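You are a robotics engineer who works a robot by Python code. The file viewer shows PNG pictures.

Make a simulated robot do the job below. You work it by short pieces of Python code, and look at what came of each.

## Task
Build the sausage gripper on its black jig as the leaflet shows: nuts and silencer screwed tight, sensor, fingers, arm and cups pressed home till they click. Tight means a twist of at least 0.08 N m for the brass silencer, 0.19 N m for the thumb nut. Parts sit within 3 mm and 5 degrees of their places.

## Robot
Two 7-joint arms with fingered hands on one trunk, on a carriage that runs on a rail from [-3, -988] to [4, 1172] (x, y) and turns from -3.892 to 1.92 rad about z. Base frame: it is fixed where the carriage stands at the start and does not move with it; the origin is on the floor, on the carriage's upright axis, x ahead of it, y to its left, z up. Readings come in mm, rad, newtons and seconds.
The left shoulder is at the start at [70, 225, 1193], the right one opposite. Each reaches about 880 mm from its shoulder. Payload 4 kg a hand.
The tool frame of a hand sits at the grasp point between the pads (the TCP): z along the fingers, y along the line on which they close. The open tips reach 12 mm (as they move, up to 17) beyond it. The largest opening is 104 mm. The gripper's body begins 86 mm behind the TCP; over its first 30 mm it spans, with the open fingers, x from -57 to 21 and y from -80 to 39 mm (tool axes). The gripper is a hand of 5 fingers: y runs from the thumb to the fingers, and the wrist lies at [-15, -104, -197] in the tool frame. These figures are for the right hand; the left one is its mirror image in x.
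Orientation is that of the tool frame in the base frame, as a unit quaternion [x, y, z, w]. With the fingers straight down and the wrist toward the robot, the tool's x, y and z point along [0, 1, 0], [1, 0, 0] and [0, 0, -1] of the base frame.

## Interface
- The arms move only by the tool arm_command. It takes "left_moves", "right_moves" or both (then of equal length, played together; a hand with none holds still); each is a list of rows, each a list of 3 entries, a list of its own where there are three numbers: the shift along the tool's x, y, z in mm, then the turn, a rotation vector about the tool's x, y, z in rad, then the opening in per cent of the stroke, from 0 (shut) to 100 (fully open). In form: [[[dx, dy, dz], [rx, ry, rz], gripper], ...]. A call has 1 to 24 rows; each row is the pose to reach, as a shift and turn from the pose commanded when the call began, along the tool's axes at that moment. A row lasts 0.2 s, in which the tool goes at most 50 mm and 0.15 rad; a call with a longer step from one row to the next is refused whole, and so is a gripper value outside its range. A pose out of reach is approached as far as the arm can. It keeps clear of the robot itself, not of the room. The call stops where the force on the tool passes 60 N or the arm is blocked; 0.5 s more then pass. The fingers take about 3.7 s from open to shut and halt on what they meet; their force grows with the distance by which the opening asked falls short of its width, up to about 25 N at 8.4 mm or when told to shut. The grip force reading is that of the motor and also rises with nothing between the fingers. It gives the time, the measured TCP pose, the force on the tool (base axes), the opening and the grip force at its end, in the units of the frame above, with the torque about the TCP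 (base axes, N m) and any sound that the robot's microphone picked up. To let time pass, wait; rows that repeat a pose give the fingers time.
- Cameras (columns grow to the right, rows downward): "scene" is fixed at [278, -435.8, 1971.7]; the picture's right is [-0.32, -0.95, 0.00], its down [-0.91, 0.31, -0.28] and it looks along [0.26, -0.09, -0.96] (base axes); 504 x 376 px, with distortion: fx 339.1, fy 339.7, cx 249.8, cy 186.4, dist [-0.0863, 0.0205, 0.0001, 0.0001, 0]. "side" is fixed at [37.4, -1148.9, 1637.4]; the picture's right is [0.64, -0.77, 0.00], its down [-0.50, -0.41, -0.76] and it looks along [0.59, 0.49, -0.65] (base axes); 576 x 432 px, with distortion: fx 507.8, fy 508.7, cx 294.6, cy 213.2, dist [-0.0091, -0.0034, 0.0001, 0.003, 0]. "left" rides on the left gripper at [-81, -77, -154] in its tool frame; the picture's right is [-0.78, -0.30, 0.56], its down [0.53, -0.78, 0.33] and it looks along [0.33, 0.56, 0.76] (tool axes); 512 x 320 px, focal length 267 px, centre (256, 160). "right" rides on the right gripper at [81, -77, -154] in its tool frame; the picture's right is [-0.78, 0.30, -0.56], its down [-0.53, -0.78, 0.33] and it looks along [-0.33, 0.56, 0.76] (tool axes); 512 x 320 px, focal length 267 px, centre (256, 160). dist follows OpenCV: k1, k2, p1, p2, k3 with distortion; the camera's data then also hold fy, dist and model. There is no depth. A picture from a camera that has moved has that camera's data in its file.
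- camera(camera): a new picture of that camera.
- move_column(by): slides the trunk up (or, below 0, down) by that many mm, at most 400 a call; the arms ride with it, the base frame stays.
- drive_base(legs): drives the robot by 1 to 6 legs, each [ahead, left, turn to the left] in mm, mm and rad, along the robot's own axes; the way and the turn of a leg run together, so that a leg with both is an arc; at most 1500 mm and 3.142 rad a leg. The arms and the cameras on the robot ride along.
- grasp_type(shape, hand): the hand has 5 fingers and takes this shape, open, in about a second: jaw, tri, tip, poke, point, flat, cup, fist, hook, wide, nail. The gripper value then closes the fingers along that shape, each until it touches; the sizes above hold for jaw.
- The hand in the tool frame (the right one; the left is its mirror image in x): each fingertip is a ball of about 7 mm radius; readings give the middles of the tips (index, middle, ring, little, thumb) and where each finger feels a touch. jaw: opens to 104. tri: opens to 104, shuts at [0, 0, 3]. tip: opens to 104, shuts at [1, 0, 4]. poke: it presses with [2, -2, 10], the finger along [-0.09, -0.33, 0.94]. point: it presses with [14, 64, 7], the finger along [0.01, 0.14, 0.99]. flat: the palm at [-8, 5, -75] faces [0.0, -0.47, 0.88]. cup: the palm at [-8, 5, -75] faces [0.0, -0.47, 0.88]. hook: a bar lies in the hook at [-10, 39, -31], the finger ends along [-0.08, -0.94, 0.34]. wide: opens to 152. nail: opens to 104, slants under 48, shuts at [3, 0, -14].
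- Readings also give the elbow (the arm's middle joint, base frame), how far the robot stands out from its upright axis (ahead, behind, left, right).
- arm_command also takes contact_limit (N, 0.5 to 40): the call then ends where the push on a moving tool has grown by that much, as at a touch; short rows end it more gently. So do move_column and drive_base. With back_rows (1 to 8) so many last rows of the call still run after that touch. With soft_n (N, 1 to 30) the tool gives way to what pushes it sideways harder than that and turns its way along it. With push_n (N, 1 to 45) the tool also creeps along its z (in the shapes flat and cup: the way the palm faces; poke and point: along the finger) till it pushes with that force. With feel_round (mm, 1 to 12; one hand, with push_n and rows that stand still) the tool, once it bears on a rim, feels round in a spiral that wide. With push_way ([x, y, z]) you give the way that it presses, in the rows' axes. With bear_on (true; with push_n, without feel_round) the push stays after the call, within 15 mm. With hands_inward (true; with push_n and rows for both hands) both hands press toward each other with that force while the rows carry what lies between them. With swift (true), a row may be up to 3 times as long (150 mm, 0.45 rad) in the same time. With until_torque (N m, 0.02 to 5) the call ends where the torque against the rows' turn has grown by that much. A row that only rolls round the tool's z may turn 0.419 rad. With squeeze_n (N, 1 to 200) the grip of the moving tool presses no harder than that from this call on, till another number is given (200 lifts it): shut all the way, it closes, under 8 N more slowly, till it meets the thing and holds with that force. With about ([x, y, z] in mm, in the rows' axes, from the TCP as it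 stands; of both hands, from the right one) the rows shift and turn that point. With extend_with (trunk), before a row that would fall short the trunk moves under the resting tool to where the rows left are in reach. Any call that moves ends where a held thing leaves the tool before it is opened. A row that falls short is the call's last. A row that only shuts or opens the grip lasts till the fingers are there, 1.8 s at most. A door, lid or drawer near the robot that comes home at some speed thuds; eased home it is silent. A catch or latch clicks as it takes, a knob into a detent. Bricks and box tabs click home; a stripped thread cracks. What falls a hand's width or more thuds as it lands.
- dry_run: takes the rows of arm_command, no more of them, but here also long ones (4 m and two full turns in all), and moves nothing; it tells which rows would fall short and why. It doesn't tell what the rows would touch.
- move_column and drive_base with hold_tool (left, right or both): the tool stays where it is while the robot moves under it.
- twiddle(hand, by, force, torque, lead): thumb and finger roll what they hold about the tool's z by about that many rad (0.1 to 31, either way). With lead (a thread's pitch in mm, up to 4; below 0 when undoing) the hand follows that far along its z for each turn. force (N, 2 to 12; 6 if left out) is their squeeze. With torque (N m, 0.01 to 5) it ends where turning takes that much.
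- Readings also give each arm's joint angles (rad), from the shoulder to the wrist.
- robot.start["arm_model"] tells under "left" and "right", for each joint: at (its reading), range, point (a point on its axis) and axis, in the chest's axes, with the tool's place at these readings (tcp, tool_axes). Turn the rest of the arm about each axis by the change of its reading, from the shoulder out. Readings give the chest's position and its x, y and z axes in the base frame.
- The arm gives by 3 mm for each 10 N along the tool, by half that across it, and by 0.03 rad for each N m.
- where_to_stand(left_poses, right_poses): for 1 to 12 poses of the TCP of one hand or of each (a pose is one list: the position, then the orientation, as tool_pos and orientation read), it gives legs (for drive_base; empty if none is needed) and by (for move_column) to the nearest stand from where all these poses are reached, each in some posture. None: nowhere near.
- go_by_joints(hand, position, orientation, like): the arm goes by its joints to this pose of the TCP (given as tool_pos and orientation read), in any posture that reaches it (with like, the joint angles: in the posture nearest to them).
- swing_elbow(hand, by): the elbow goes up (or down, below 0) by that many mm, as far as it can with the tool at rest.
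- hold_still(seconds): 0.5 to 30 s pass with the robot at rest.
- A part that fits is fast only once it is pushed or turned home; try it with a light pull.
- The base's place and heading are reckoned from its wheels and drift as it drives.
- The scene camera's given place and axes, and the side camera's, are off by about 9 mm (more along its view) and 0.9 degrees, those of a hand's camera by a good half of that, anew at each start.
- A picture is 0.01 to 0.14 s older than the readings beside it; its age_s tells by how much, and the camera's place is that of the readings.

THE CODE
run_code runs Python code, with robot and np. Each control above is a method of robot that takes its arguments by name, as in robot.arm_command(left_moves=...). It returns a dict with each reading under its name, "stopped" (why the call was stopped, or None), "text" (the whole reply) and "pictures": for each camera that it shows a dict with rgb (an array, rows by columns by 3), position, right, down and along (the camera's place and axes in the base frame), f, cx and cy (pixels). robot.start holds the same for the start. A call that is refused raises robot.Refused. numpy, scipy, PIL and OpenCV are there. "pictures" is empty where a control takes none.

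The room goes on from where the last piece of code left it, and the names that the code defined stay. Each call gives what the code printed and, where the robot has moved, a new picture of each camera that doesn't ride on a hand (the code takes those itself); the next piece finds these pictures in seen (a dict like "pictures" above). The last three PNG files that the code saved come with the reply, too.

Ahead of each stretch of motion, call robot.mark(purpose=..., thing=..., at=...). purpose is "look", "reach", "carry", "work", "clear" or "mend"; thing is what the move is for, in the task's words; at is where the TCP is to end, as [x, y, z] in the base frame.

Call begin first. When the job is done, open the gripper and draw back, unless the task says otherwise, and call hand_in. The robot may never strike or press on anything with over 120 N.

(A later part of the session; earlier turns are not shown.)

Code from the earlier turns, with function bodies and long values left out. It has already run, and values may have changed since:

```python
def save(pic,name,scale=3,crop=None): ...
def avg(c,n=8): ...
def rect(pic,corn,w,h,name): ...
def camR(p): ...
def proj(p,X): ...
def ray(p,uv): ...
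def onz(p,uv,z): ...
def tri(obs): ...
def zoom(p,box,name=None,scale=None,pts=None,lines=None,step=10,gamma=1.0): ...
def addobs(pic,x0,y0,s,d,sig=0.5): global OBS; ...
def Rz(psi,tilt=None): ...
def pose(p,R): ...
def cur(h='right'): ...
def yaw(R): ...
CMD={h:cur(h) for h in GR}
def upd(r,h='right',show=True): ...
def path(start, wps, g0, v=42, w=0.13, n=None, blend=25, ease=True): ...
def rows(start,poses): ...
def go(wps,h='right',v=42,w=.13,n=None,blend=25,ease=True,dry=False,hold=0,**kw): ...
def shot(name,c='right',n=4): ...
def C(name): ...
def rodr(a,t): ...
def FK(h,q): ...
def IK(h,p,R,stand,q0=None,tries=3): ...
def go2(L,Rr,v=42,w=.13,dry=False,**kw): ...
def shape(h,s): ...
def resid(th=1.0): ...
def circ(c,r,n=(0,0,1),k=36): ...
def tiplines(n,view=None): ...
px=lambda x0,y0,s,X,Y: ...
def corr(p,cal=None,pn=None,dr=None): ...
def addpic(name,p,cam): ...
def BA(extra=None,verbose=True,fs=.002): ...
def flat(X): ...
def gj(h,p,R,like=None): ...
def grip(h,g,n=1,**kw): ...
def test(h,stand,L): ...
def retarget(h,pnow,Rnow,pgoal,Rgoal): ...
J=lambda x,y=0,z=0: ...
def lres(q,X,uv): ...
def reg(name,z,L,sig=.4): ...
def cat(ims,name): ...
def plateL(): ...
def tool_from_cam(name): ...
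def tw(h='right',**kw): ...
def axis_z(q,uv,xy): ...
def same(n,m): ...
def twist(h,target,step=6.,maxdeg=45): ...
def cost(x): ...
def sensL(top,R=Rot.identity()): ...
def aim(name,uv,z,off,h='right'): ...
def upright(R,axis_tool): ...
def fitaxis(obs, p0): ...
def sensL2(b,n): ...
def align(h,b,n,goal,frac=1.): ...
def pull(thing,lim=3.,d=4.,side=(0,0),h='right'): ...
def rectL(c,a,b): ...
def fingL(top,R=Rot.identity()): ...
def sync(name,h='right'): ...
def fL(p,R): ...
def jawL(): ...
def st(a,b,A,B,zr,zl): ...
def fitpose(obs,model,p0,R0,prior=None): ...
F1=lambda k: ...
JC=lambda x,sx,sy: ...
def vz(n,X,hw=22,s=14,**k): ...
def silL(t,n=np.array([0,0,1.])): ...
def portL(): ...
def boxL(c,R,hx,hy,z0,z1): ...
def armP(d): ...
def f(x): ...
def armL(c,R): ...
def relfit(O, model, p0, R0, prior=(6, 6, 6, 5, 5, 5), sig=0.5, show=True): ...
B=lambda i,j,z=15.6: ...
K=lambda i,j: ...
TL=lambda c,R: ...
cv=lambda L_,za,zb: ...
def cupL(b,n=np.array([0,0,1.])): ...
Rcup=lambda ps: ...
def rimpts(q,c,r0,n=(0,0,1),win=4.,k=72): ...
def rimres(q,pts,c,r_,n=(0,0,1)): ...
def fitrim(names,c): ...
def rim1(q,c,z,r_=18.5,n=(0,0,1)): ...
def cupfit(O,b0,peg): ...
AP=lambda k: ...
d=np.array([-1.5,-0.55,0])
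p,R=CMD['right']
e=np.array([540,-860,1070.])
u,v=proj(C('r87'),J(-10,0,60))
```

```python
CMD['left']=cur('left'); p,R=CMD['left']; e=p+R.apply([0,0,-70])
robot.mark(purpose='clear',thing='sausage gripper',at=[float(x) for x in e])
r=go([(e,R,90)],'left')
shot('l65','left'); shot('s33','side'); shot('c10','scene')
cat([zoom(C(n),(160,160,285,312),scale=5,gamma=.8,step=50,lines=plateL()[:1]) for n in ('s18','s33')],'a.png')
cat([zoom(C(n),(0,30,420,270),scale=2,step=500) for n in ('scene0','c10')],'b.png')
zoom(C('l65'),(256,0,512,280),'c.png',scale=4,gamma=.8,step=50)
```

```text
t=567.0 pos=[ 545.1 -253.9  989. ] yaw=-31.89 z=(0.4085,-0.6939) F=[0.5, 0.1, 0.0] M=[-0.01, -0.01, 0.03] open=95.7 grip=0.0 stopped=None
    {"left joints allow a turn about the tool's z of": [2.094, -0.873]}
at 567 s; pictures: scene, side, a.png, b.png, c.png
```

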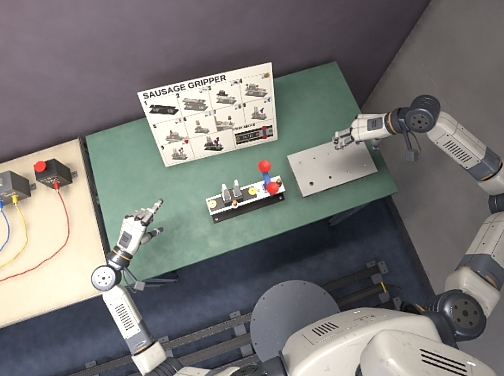

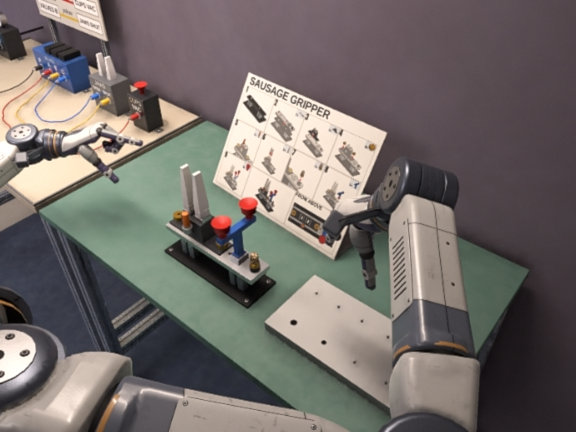

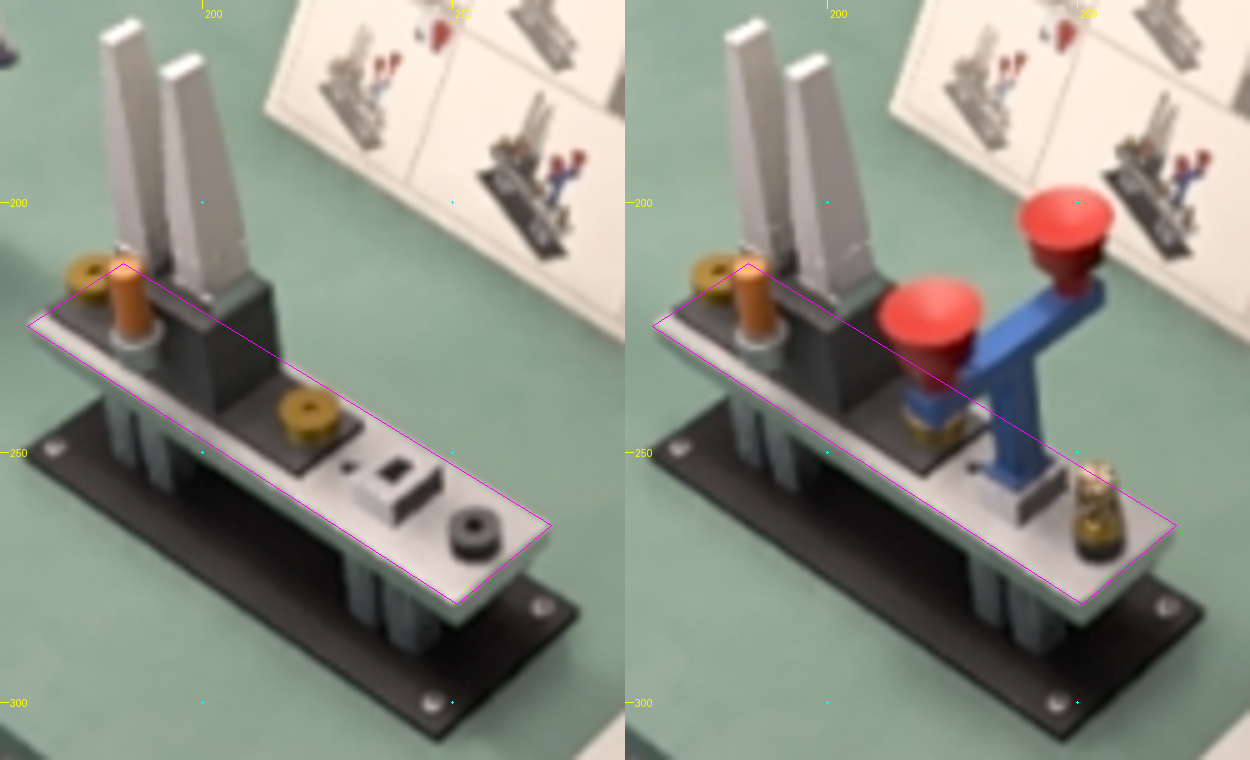

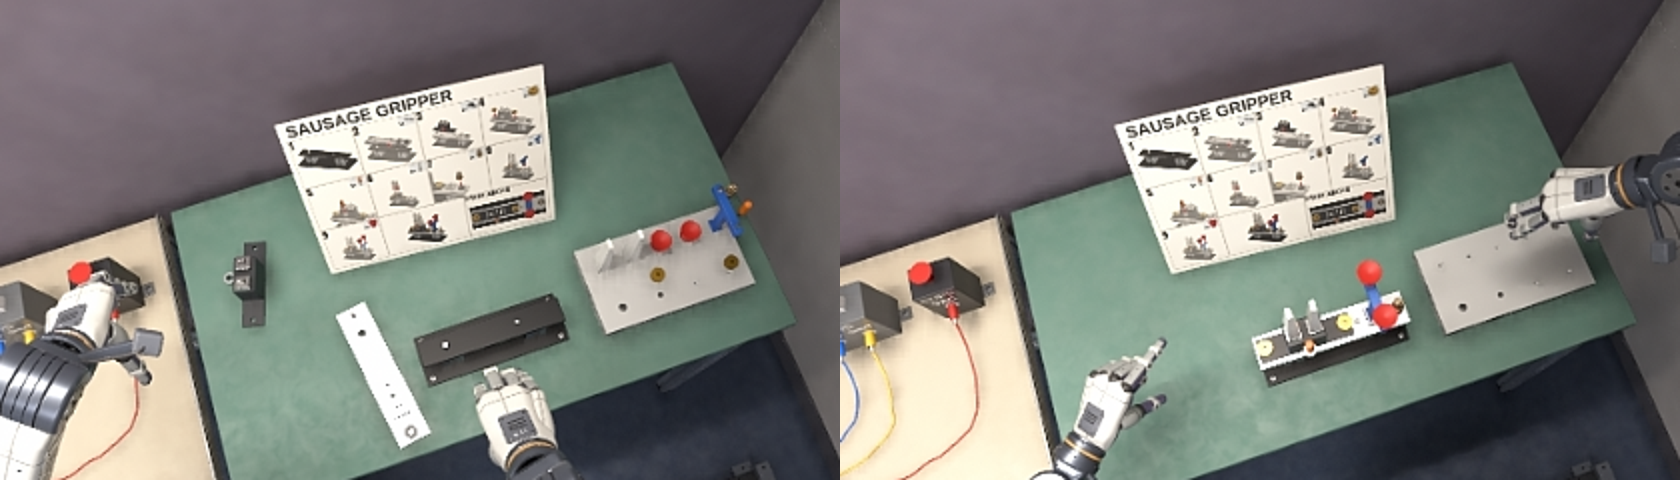

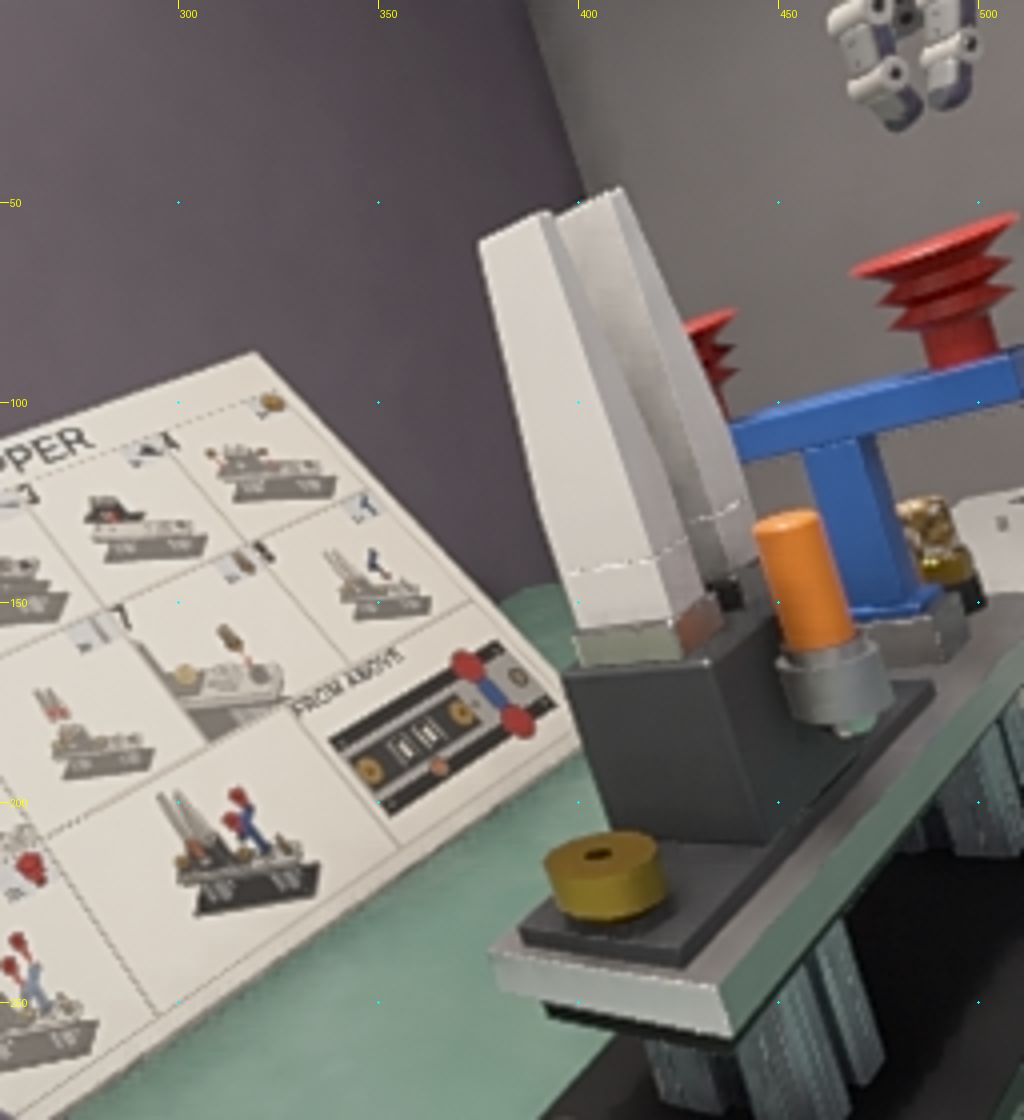

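Request:
hand_in()

```text
Handed in.
```

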